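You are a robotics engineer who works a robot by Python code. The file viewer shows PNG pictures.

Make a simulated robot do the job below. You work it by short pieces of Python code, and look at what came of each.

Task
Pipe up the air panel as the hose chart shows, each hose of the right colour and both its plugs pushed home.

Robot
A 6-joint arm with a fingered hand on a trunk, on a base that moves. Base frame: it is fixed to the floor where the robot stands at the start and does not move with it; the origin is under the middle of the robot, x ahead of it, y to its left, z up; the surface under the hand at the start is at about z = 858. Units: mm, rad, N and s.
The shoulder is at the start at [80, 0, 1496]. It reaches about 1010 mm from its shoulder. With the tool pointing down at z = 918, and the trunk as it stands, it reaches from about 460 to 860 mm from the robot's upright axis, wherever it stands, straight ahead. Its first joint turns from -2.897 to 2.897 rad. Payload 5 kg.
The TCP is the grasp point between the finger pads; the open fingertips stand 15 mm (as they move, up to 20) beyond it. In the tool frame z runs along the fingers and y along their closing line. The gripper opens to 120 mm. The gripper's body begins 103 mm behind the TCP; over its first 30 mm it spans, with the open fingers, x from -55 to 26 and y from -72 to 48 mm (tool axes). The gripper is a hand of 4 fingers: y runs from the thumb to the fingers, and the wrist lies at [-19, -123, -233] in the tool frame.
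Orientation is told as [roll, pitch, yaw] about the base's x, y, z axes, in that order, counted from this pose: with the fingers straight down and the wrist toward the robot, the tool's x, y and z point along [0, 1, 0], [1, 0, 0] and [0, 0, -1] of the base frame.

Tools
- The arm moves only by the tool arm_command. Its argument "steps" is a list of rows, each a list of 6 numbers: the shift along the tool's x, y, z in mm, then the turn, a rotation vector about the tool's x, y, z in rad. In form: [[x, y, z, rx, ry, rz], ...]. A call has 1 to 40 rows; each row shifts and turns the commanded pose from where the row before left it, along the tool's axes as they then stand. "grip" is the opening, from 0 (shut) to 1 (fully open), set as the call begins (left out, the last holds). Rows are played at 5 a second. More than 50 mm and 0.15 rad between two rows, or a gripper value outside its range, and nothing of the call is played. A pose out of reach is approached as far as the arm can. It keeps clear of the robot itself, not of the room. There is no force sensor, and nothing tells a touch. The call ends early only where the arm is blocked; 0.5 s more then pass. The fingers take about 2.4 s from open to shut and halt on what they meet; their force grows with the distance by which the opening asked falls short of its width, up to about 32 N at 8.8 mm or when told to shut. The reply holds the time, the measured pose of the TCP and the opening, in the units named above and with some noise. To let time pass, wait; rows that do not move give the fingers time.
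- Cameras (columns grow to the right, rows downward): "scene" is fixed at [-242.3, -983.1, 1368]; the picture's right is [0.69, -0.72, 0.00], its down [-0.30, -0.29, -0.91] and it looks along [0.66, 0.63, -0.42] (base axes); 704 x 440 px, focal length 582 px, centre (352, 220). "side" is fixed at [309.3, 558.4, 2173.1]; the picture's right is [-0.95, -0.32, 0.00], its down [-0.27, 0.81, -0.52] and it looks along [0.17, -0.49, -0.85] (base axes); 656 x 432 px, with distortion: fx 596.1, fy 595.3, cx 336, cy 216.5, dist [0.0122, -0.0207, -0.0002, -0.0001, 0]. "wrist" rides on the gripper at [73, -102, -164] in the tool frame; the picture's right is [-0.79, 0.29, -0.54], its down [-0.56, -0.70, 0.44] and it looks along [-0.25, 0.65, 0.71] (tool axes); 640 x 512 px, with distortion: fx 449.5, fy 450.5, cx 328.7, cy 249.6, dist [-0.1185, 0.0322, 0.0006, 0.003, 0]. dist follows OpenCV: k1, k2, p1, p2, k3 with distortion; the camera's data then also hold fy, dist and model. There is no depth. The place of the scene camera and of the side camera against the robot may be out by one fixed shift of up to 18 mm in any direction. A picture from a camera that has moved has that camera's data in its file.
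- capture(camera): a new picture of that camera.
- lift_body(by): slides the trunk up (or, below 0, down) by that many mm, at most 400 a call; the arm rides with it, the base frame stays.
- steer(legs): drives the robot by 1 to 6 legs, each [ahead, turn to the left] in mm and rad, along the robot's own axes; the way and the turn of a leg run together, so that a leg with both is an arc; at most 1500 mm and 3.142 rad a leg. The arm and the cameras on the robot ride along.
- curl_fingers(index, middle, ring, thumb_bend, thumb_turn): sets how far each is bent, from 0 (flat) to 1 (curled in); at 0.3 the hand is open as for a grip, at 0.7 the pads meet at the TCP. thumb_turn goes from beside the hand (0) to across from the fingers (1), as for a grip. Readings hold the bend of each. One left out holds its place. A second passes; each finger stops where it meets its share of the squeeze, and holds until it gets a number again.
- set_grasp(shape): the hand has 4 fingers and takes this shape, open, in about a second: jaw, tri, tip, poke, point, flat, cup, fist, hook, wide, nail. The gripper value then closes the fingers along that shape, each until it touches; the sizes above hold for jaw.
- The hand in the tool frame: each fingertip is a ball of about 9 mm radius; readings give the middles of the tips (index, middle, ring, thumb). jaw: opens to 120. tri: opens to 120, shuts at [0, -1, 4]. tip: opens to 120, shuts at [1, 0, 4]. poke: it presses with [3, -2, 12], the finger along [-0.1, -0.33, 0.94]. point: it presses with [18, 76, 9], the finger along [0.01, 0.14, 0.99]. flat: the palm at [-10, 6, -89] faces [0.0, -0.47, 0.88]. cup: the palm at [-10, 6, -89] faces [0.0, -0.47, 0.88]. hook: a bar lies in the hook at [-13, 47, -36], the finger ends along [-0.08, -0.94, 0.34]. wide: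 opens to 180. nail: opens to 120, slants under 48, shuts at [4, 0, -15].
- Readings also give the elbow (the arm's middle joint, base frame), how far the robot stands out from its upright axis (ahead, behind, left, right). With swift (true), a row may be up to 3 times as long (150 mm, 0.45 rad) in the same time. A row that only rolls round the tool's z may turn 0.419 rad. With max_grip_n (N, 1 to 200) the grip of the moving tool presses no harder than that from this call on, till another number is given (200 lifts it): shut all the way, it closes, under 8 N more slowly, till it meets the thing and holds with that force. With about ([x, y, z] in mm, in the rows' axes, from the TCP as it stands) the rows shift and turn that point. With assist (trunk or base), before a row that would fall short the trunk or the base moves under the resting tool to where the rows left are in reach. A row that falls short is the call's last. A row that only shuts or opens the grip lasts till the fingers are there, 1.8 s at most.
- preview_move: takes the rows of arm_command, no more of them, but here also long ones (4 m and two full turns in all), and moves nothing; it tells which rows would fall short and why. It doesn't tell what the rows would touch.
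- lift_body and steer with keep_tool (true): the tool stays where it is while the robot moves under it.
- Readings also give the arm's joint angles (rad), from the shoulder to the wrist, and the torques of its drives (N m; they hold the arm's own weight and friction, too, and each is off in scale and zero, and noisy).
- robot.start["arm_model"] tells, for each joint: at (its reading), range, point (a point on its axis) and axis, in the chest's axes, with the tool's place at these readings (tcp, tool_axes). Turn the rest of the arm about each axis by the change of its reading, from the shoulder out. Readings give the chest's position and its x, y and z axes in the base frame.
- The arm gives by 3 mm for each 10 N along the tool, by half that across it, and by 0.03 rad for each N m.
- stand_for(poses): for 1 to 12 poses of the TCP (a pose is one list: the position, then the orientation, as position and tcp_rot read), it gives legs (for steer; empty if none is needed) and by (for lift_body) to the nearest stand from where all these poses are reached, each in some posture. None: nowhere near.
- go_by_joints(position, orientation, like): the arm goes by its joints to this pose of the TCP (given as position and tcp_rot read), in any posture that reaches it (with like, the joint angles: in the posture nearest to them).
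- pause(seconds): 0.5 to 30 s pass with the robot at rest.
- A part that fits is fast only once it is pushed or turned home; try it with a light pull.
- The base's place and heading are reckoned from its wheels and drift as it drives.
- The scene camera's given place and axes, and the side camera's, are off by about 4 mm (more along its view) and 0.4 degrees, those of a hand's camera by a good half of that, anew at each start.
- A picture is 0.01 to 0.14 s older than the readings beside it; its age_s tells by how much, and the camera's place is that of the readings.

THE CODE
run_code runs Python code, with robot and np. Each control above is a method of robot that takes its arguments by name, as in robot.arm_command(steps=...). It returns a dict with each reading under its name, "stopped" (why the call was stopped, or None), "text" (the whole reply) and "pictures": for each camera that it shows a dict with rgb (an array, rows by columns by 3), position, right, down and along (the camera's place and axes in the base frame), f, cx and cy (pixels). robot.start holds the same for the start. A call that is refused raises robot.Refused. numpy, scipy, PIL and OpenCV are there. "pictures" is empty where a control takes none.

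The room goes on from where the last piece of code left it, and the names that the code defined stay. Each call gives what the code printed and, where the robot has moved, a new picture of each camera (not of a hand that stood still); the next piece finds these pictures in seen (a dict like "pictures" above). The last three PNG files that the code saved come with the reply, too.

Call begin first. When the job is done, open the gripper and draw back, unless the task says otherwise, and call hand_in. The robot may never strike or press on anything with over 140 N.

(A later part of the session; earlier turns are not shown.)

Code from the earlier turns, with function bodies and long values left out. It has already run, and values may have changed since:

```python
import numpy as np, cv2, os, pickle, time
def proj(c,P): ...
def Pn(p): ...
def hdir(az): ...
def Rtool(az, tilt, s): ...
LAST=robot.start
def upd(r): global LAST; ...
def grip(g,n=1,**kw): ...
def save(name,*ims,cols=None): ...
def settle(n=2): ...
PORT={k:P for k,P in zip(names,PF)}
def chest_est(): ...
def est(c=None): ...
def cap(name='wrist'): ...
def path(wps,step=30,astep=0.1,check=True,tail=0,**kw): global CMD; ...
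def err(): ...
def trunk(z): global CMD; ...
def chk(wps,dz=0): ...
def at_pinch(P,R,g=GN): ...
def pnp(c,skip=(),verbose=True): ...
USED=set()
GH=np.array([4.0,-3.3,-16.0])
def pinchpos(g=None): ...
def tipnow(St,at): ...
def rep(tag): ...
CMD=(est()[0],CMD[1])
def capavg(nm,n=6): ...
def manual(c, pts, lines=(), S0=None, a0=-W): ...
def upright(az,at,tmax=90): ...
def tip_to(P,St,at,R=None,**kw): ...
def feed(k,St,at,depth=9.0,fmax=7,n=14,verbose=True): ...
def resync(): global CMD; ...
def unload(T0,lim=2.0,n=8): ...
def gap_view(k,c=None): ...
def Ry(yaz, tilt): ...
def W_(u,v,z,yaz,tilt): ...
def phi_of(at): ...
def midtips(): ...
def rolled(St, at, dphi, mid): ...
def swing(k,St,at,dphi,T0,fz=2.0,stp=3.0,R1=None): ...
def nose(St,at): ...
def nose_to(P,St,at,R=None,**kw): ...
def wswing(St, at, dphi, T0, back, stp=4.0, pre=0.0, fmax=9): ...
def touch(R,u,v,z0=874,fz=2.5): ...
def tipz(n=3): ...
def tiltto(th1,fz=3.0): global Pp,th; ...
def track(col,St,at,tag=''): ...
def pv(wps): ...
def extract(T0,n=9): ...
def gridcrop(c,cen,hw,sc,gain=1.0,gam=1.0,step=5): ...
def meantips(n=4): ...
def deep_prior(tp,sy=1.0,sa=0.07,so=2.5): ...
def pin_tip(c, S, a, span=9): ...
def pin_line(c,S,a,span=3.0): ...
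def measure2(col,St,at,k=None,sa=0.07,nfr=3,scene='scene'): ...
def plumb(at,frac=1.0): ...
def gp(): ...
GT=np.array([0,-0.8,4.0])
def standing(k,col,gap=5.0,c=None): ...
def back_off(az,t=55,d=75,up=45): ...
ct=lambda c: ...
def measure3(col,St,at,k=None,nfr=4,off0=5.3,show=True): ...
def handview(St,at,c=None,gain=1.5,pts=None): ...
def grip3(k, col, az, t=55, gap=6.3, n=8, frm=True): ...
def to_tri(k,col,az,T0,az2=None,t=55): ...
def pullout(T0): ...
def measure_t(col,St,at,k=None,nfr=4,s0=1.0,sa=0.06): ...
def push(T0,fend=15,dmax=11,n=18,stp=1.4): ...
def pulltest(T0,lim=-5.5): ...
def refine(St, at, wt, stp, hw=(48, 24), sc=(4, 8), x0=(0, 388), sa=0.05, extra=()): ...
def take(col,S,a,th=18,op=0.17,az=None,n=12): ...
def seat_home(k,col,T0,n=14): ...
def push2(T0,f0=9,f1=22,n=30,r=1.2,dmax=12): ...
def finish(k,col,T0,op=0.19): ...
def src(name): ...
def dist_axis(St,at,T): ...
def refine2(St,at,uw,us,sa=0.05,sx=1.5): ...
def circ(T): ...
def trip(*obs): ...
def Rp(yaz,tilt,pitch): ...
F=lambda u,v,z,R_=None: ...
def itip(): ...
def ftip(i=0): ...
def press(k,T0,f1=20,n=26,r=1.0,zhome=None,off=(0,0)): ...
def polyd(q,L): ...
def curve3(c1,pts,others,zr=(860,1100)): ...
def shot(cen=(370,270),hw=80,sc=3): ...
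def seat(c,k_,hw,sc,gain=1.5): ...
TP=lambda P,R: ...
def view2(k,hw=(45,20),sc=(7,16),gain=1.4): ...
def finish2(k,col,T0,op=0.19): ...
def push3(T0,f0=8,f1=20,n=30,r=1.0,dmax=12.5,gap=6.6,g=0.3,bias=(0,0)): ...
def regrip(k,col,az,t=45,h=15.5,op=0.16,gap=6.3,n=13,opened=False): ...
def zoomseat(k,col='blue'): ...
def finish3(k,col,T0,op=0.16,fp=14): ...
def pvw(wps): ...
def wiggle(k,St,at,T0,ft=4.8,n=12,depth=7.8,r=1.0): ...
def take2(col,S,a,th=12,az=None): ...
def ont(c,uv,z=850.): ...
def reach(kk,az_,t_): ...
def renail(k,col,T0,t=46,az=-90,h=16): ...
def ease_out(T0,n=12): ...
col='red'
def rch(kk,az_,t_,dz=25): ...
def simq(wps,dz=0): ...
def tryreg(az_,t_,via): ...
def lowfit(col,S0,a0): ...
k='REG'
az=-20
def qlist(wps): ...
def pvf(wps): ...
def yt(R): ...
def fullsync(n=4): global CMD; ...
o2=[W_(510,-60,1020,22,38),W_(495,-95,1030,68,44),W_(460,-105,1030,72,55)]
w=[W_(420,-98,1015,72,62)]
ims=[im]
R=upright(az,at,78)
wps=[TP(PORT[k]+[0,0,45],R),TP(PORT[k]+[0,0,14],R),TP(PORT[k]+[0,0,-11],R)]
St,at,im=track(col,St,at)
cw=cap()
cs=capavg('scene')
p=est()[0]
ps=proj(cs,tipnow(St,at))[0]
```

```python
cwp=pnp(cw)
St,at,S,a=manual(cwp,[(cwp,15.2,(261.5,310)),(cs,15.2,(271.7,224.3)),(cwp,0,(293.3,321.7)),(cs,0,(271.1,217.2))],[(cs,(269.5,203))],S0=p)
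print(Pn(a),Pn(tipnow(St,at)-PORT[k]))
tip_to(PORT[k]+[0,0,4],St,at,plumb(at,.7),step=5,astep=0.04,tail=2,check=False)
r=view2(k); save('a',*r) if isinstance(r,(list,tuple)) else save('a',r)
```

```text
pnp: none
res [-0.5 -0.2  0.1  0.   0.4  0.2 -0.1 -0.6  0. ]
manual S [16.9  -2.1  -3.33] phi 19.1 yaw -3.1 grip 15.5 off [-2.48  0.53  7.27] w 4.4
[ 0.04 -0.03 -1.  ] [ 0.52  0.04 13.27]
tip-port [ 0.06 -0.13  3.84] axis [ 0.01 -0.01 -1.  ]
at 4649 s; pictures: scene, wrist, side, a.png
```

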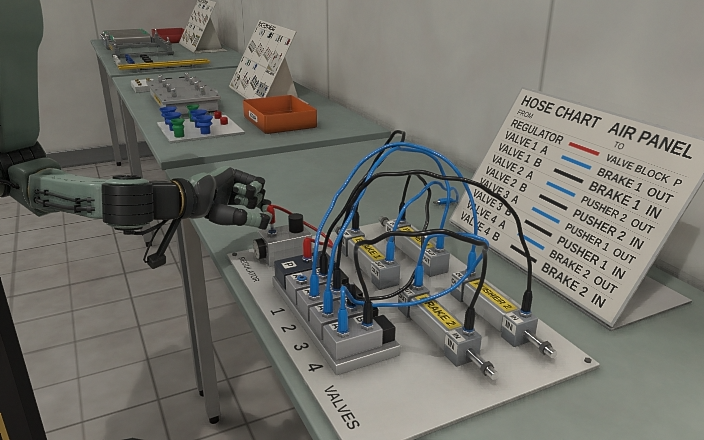

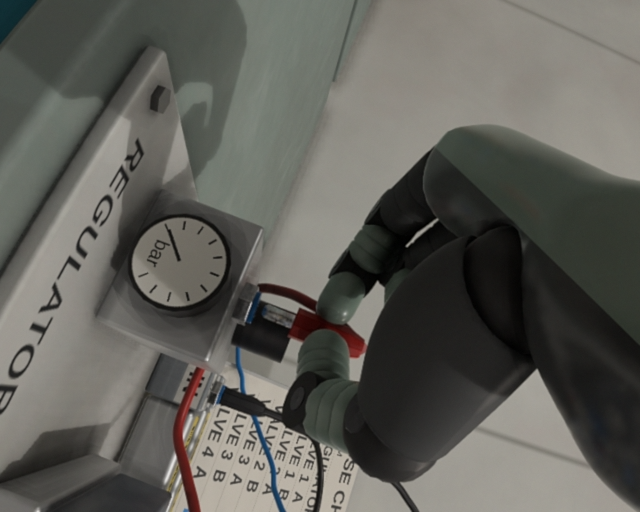

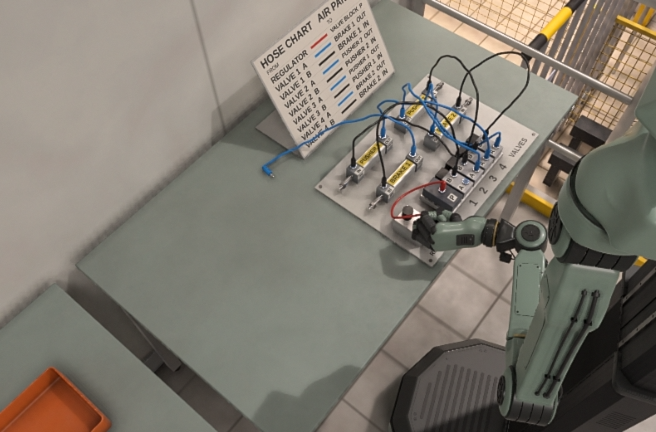

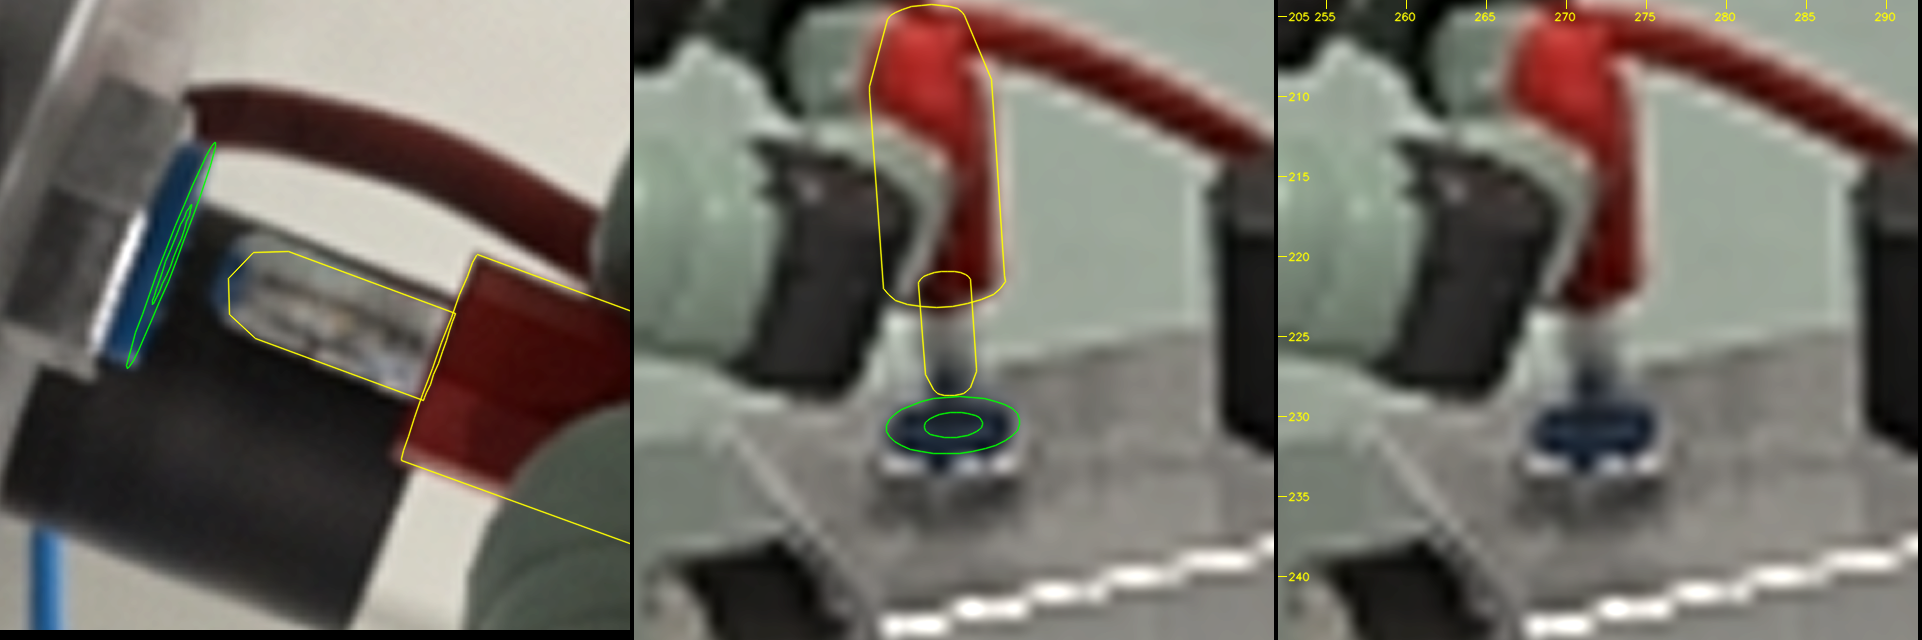

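```python
z,f,T0=feed(k,St,at,depth=7.8,fmax=5.5)
if z>-6.8: wiggle(k,St,at,T0)
r=view2(k); save('a',*r) if isinstance(r,(list,tuple)) else save('a',r)
```

```text
feed z:F 2.3:0.1 1.5:-0.9 -0.5:-0.7 -1.9:0.8 -2.6:1.6 -4.4:2.4 -5.1:4.9 -6.9:3.2 -7.3:4.7 -9.2:5.4 last F [ 1.63 -0.11  5.41] xy [ 0.11 -0.74]
tip-port [-0.08 -0.59 -9.5 ] axis [ 0.01 -0.01 -1.  ]
at 4661 s; pictures: scene, wrist, side, a.png
```

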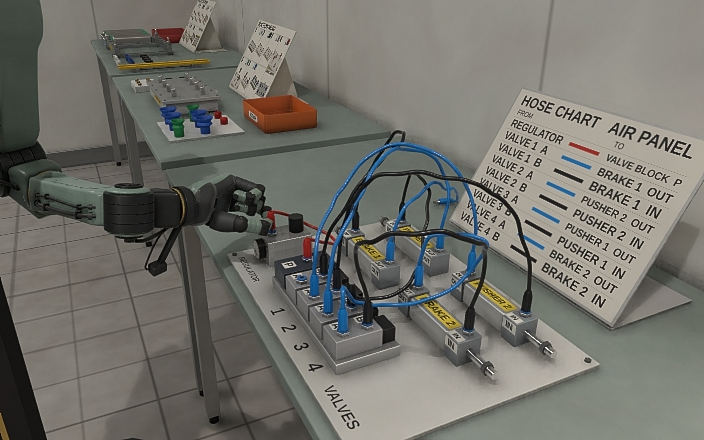

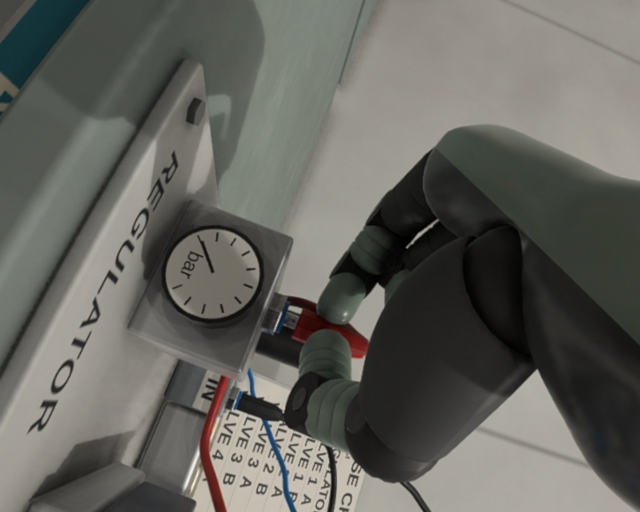

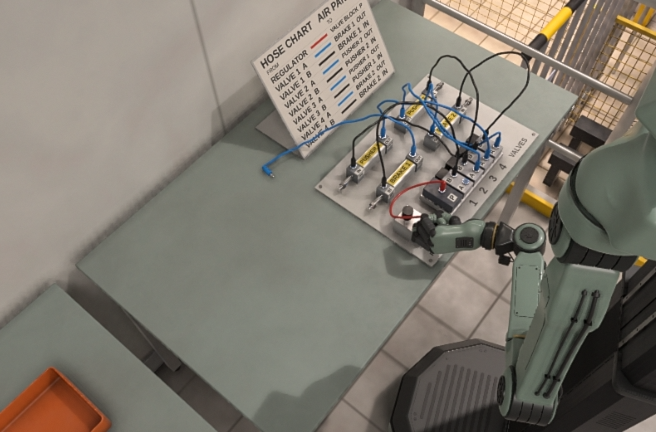

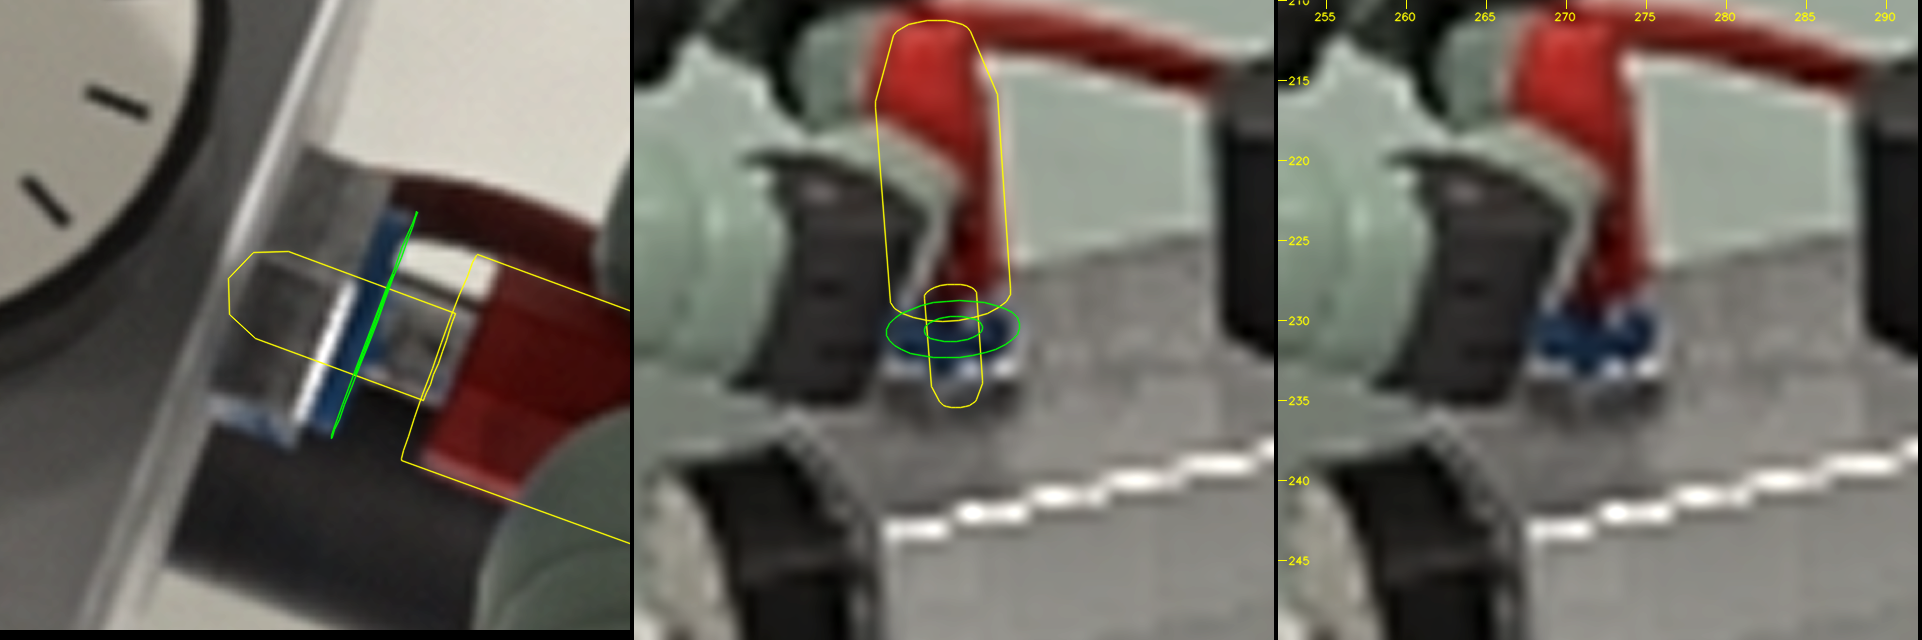

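```python
unload(T0); grip(0.16,max_grip_n=200); settle(1); resync()
S,a,im=standing(k,col,7.0); save('a',im)
P0=pinchpos(GH); P=PORT[k]+[0,0,22]
for az2 in (-20,-12,-28):
    R=Rtool(az2,43,1)
    w1=[at_pinch(P0-hdir(az)*22,CMD[1],GH)]; w2=[at_pinch(P-hdir(az)*42+[0,0,40],Rtool(az,55,1),GH)]; w3=[(P-hdir(az2)*35+[0,0,18]-R@GT,R)]
    ww=w1+w2+w3+[(P-R@GT,R),(P-R@GT-[0,0,14],R)]
    print(az2,simq(ww),pvf(ww),[simq(ww,dz) for dz in (70,140)])
```

```text
standing REG gap 6.3 lean [0.   0.01] n 74 rms 0.78
-20 0/0.12/0.16 ok ['0/0.01/0.23', '53/0.00/0.43']
-12 0/0.07/0.16 ok ['0/0.01/0.23', '53/0.00/0.43']
-28 0/0.07/0.16 ok ['0/0.01/0.23', '53/0.00/0.43']
at 4665 s; pictures: scene, wrist, side, a.png
```

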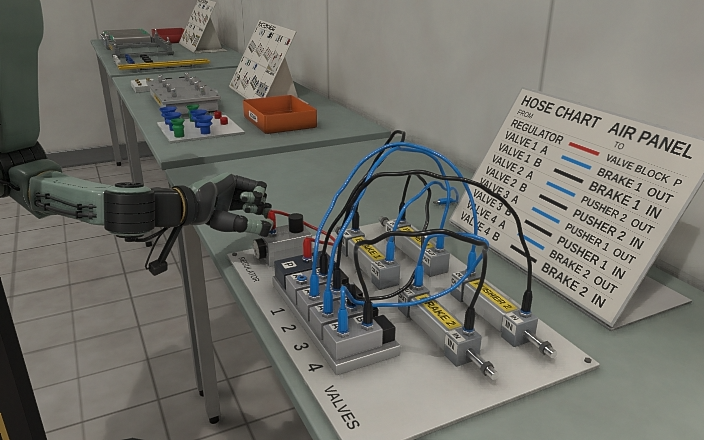

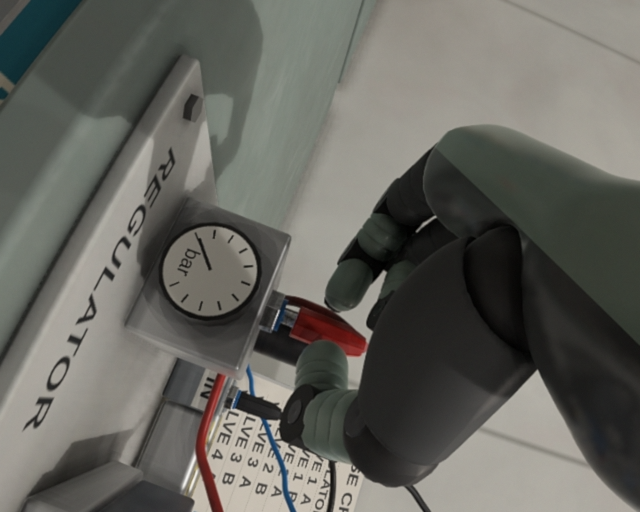

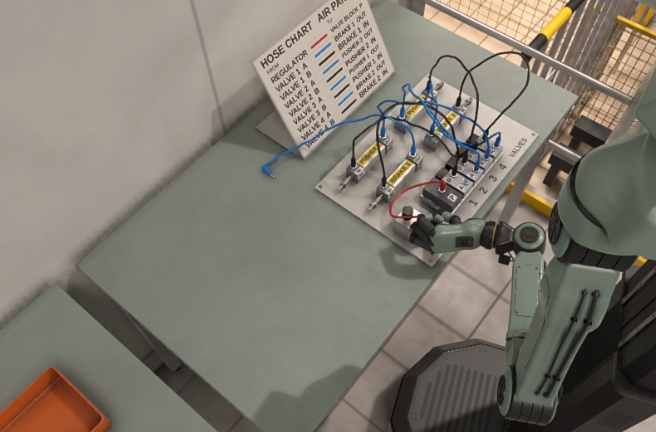

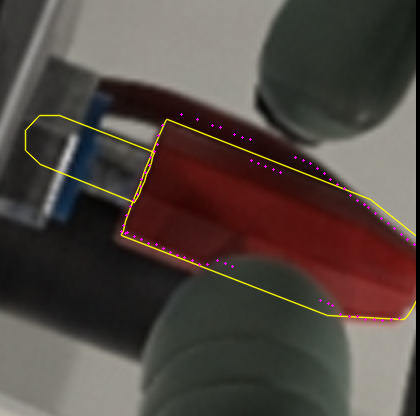

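```python
az2=-18; R=Rtool(az2,43,1)
w3=[(P-hdir(az2)*35+[0,0,18]-R@GT,R)]
path(w1,step=6,tail=1); path(w2,step=10,astep=0.08,tail=1)
upd(robot.set_grasp(shape='tri')); grip(0.17,max_grip_n=200)
path(w3,step=10,astep=0.07,tail=1); az=az2
P=PORT[k]+[0,0,6.3+15.5]; path([(P-R@GT,R)],step=4,astep=0.06,tail=2)
S,a,im=standing(k,col,6); cs=capavg('scene'); save('a',im,gridcrop(cs,(275,215),35,8))
```

```text
standing REG gap 6.2 lean [-0.    0.02] n 71 rms 0.7
at 4675 s; pictures: scene, wrist, side, a.png
```

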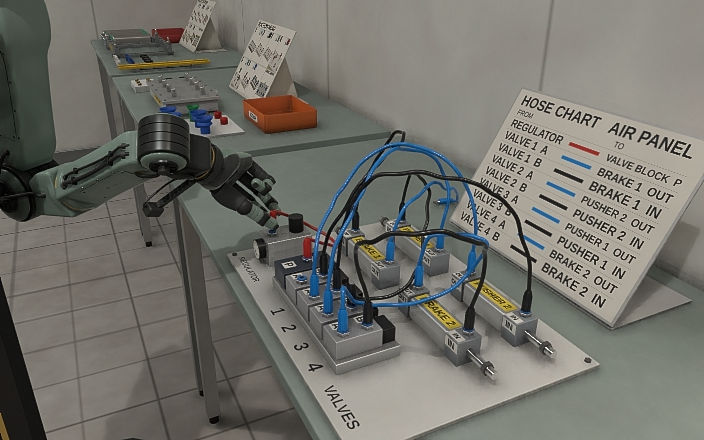

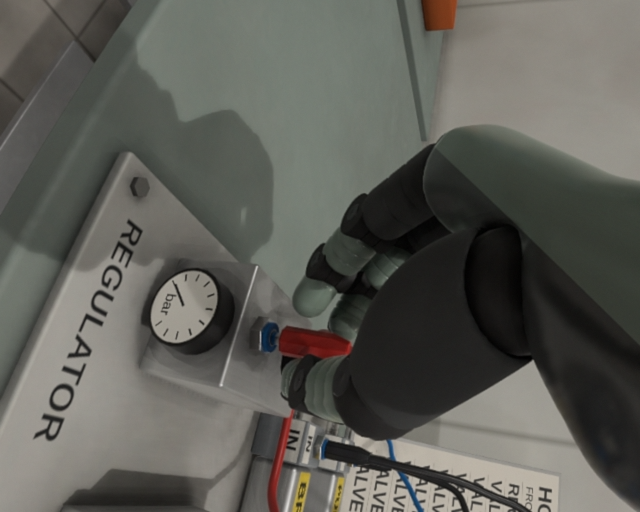

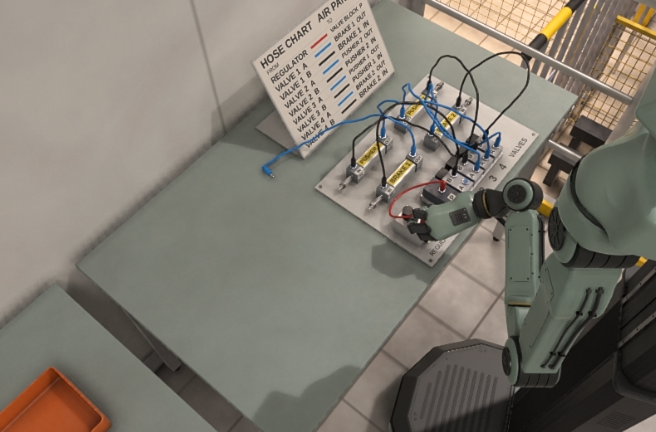

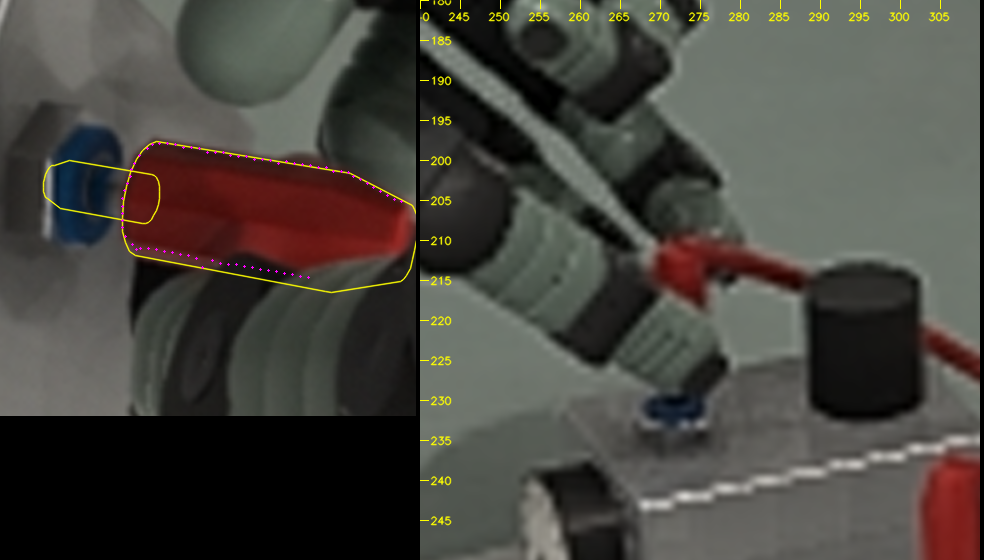

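```python
T0,ims=regrip(k,col,az,t=42,n=16,gap=6.3,h=15.5,opened=True)
push3(T0,gap=7.8,dmax=12.5,lim=1.8,r=1.2)
save('a',ims[1],zoomseat(k,col),gap_view(k))
```

```text
sim err 0.0 margin 0.23 jump 0.02 [ 1.25 -0.27  2.33  0.94 -1.75 -2.07]
servo [-0.56 -0.76 -0.14]
standing REG gap 4.9 lean [-0.12  0.  ] n 76 rms 0.57
regrip w 5.2 [[11.9, 10.2, 4.4], [-11.7, 13.6, 5.2], [-33.0, -6.0, -77.0], [-0.7, -11.5, 3.6]] [-4.67 -1.18 -1.31]
push travel:F 0.8:2.6(-4,-1) 1.8:5.1(-3,-1) 1.6:5.2(-2,-0) 2.0:5.4(-0,0) 1.8:9.4(-4,-0) 1.9:9.2(-5,0) 3.1:10.2(-7,-0) 3.0:11.1(-6,-1) 3.3:10.9(-6,-2) 4.0:10.7(-3,1) 4.7:10.5(-2,1) 5.5:12.6(-6,1) 6.0:13.1(-6,-1) 6.1:14.2(-5,-1) 6.3:13.6(-3,-2) 8.1:14.7(-2,1) 8.2:16.2(-3,2) 8.8:18.3(-6,1) 9.1:22.5(-9,-1) 8.5:17.8(-7,-3) 8.5:19.1(-5,-1) 8.9:19.6(-3,2) 8.7:21.3(-4,1) 8.9:19.5(-5,2) 9.2:19.2(-6,-2) 9.2:19.6(-6,-2) 9.1:19.6(-3,-1) 9.5:20.7(-2,0) 9.4:18.4(-4,4) 9.2:20.0(-8,3) xy [-1.8 -1. ]
at 4713 s; pictures: scene, wrist, side, a.png
```

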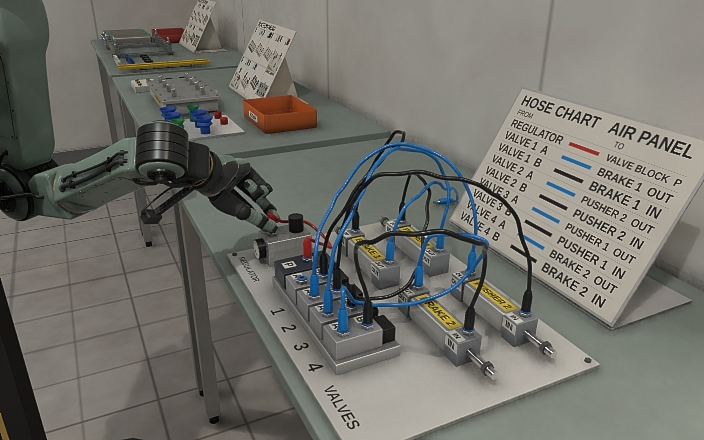

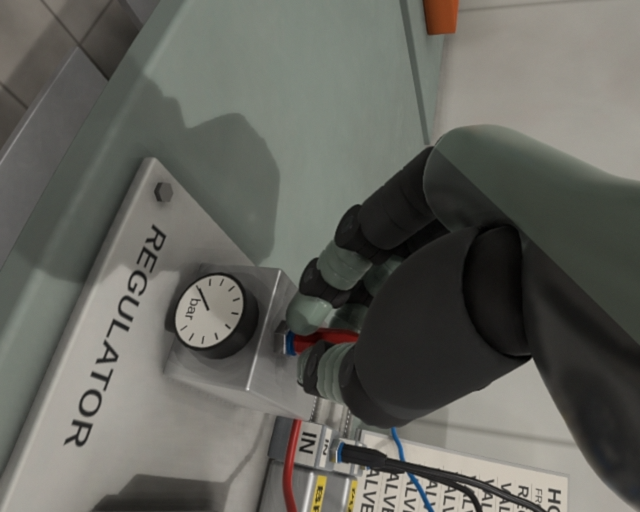

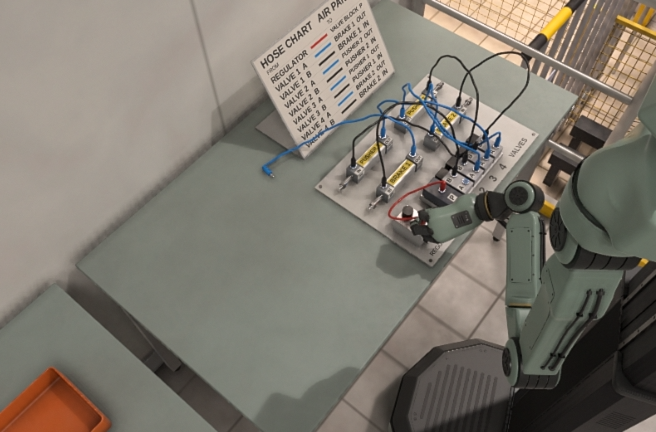

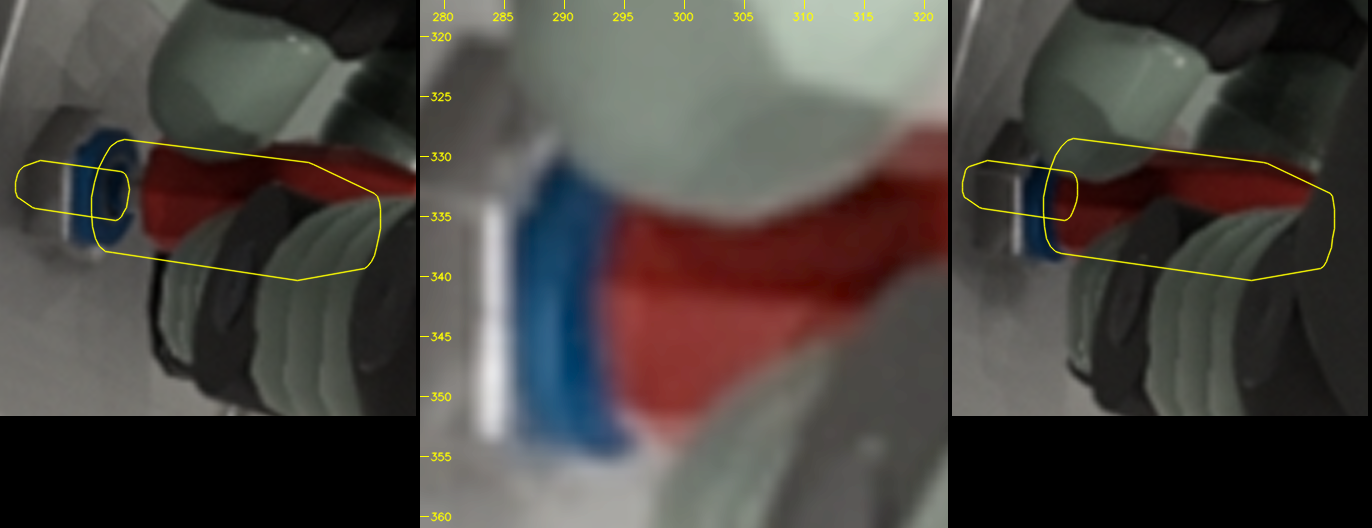

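```python
unload(T0); grip(0.17,max_grip_n=200); settle(1); resync()
S,a,im=standing(k,col,1.0); save('a',im,zoomseat(k,col),gap_view(k))
```

```text
standing REG gap 2.3 lean [0.03 0.02] n 82 rms 0.61
at 4719 s; pictures: scene, wrist, side, a.png
```

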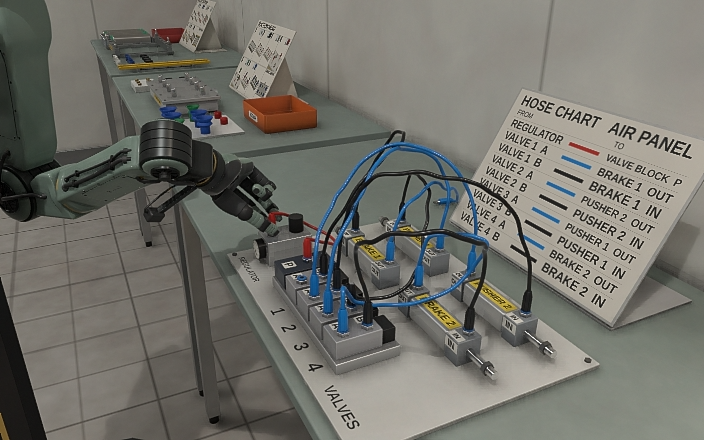

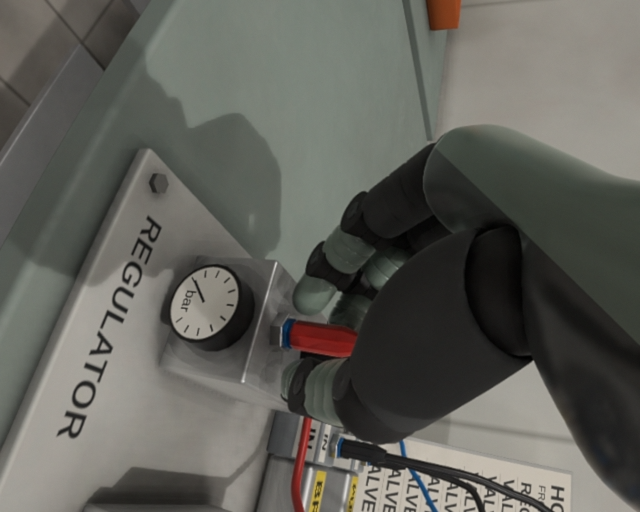

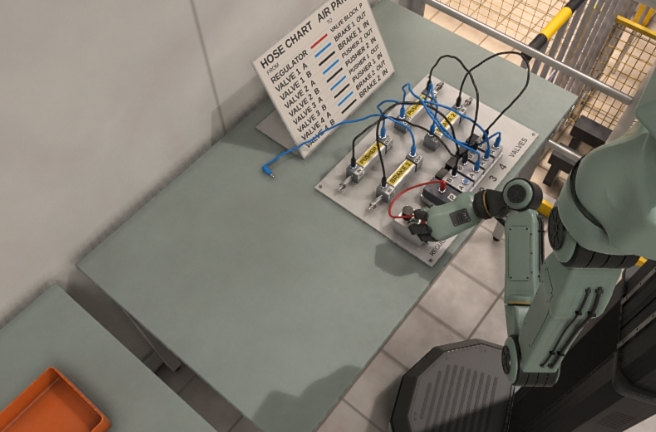

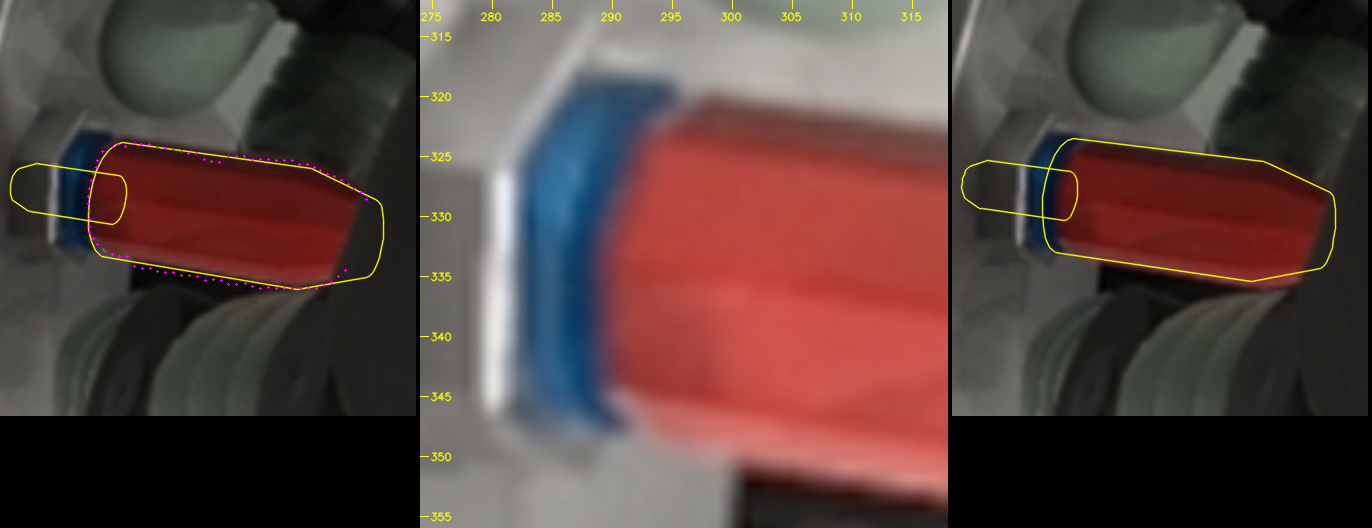

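```python
T0,ims=regrip(k,col,az,t=42,n=17,gap=2,h=17.5,opened=True)
push3(T0,gap=4.5,dmax=9,lim=2.5,r=1.2,f0=9,n=22)
save('a',ims[1],zoomseat(k,col),gap_view(k))
```

```text
sim err 0.0 margin 0.24 jump 0.04 [ 1.25 -0.27  2.33  0.94 -1.75 -2.08]
servo [-1.11 -0.59 -0.31]
standing REG gap 1.1 lean [-0.01  0.01] n 83 rms 0.57
regrip w 2.7 [[12.1, 9.1, 6.4], [-11.9, 10.3, 5.3], [-33.7, -6.6, -74.8], [0.1, -14.8, 2.4]] [-3.2   2.11 -0.33]
push travel:F -0.4:3.4(-3,1) 0.7:7.2(-1,1) 0.6:8.7(-2,1) 1.4:7.2(-0,-1) 2.4:8.1(-0,2) 2.4:9.7(-3,1) 2.7:12.1(-5,-2) 3.1:12.9(-4,-2) 2.7:11.9(-1,-1) 3.1:11.6(-1,1) 3.6:13.1(-1,2) 4.1:14.8(-4,1) 4.5:14.1(-4,-0) 5.3:15.4(-2,-2) 5.4:16.9(-1,-1) 5.5:17.0(0,1) 5.5:18.1(-1,1) 5.8:17.6(-0,2) 6.7:17.8(-1,-1) xy [-2.5  2.1]
at 4746 s; pictures: scene, wrist, side, a.png
```

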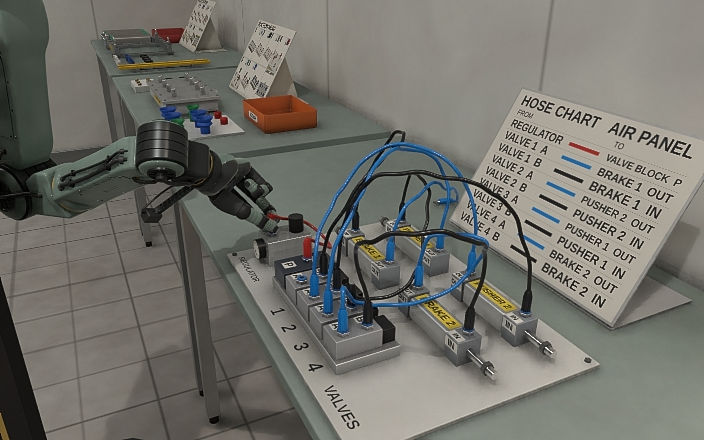

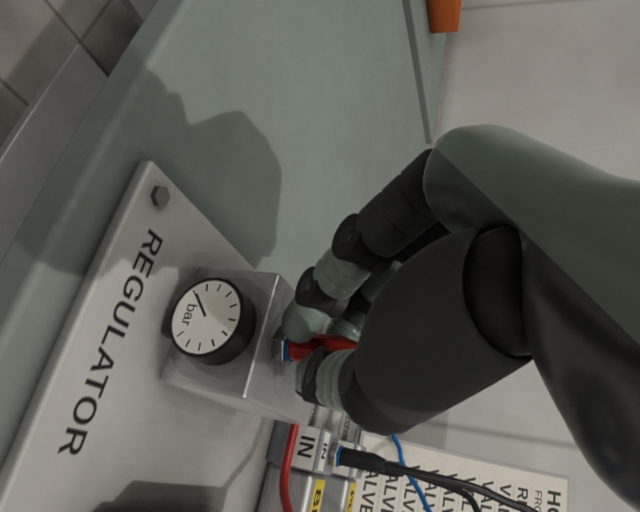

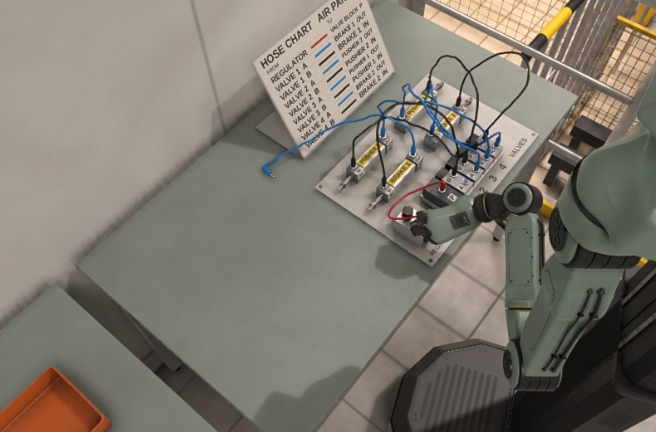

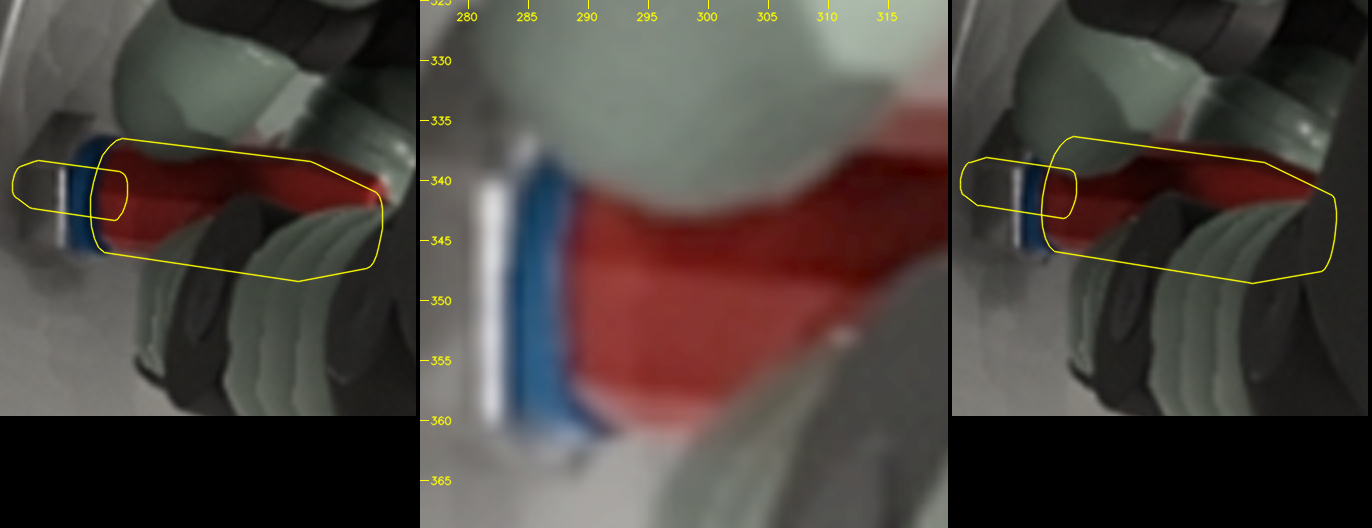

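```python
unload(T0); ims=finish3(k,col,T0); ims.append(gap_view(k)); USED.add(k)
wps=[(CMD[0]-hdir(az)*22+[0,0,10],CMD[1]),at_pinch(PORT[k]-hdir(az)*15+[0,0,90],Rtool(-20,48,1),GH)]
print(simq(wps),pvf(wps)); path(wps,step=8,astep=0.07,tail=1)
save('a',*ims)
full=[W_(450,-100,1030,72,50),W_(495,-95,1040,65,35),W_(510,-55,1040,25,28),W_(540,20,1040,5,20)]
print([simq(full,dz) for dz in (0,145)],pvf(full))
```

```text
pull F -6.2 rise 0.1
pressed again [-1.58 -0.45 16.9 ]
0/0.10/0.06 ok
['0/0.12/0.15', '0/0.41/0.37'] ok
at 4767 s; pictures: scene, wrist, side, a.png
```

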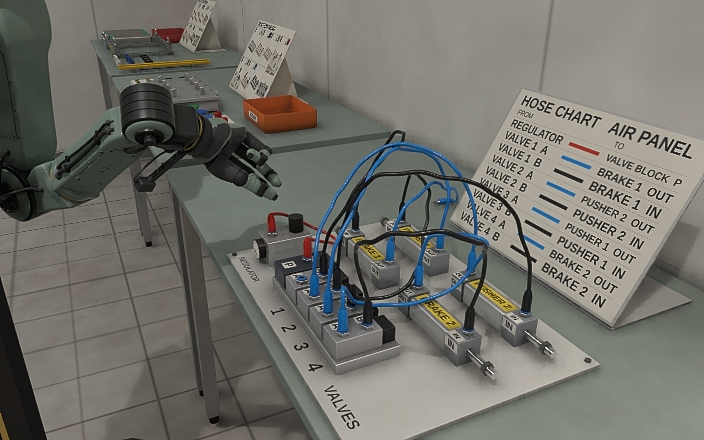

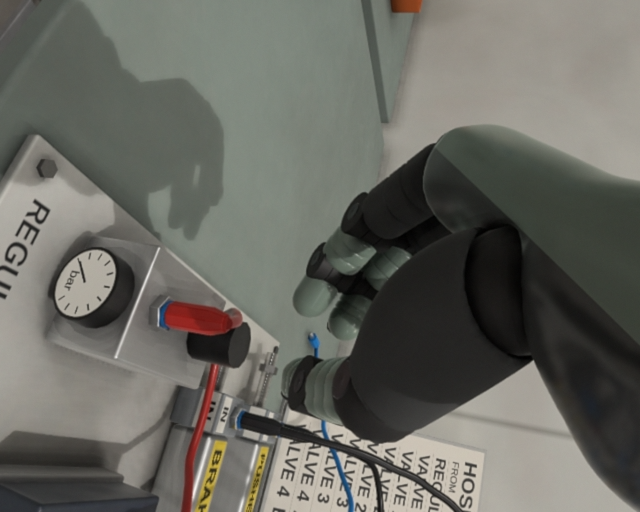

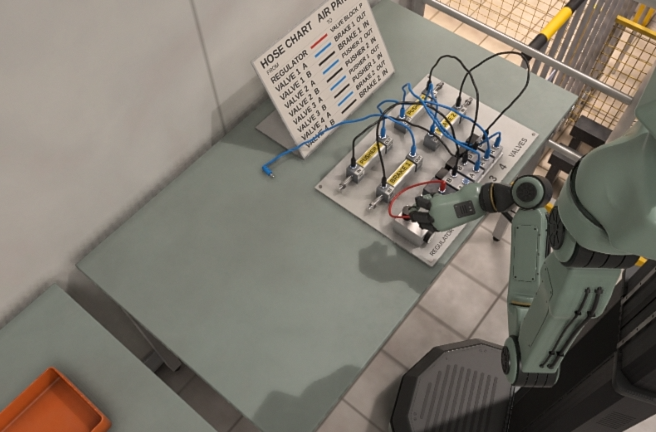

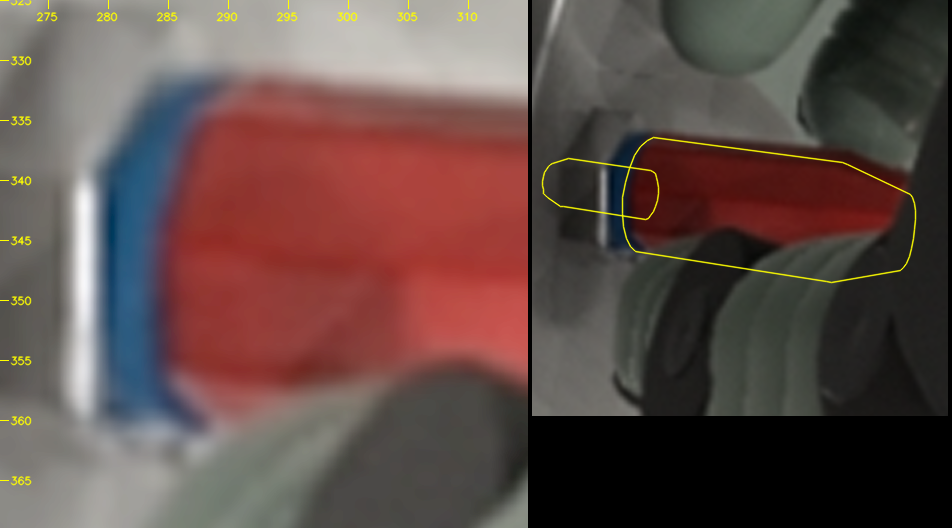

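```python
path(full,step=20,tail=1)
upd(robot.set_grasp(shape='nail')); grip(0.18,max_grip_n=200)
wps=[W_(660,90,1020,-5,15),W_(760,70,960,-5,15)]; print(simq(wps)); assert chk(wps); path(wps,tail=2); trunk(1360); 
c1=cap(); cd=capavg('side'); cs=capavg('scene')
save('a',gridcrop(c1,(300,190),130,3.5),gridcrop(cd,(295,150),50,9))
```

```text
0/0.23/0.13
sim err 0.0 margin 0.23 jump 0.13 [ 0.2   0.56  1.42 -0.36 -1.38  0.11]
at 4779 s; pictures: scene, wrist, side, a.png
```

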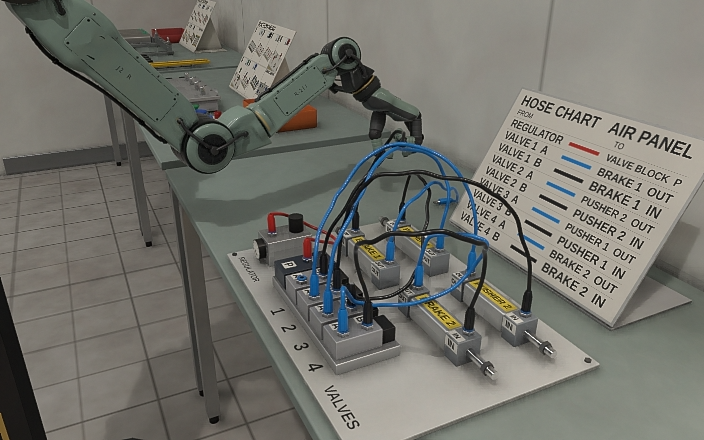

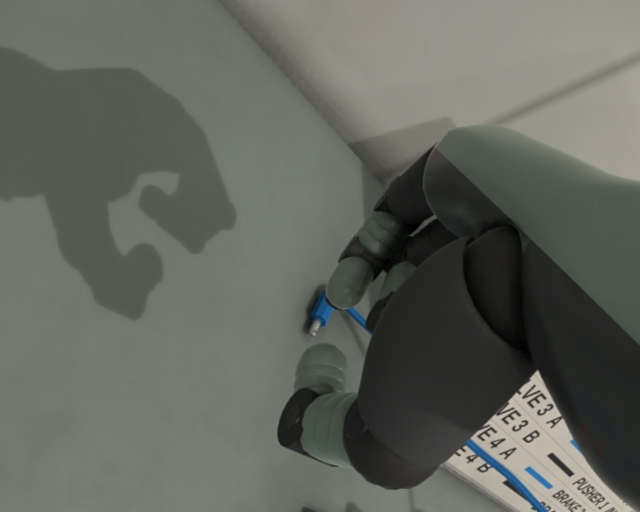

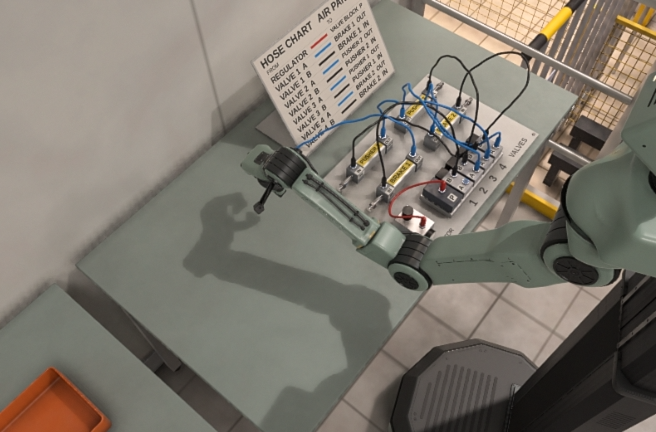

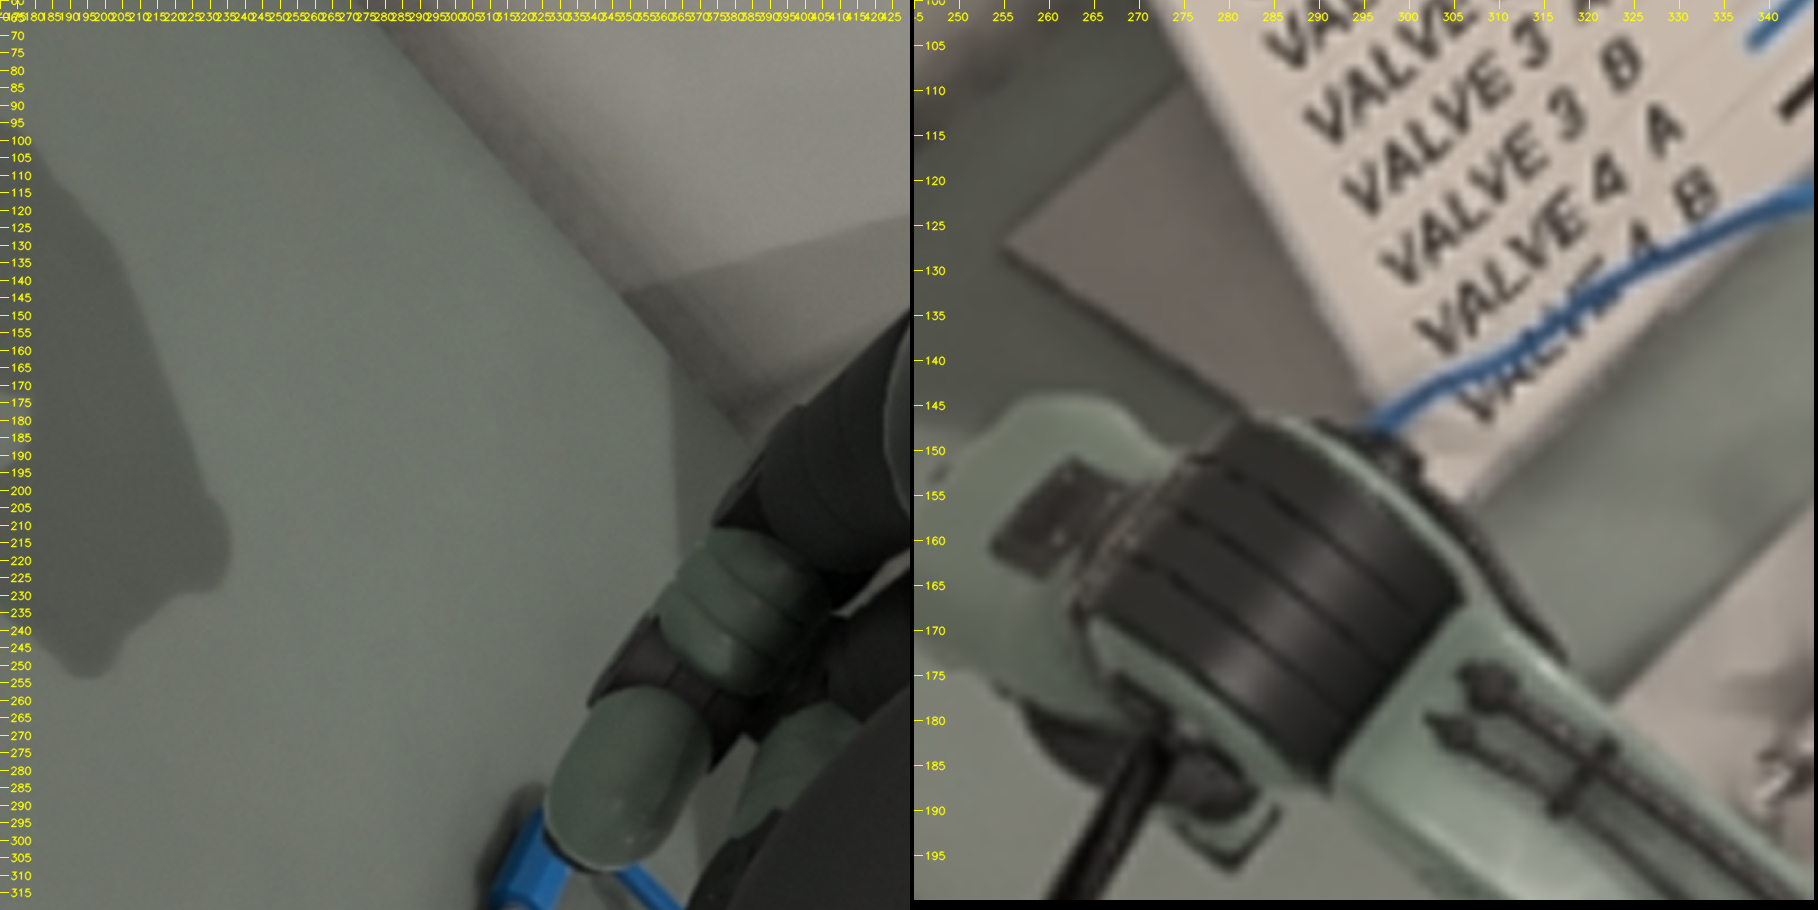

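```python
wps=[W_(775,90,930,-70,-10)]; assert chk(wps); path(wps,tail=3); c1=cap()
wps=[W_(720,50,975,-40,0),W_(680,10,990,-25,10)]; assert chk(wps); path(wps,tail=3); c2=cap(); cd=capavg('side')
save('a',gridcrop(c1,(340,170),90,5),gridcrop(c2,(320,200),90,5))
```

```text
sim err 0.0 margin 0.38 jump 0.10 [ 0.1   0.68  1.2  -0.63 -1.63  1.41]
sim err 0.0 margin 0.27 jump 0.13 [ 0.26  0.48  1.8  -0.44 -1.73  0.27]
at 4785 s; pictures: scene, wrist, side, a.png
```

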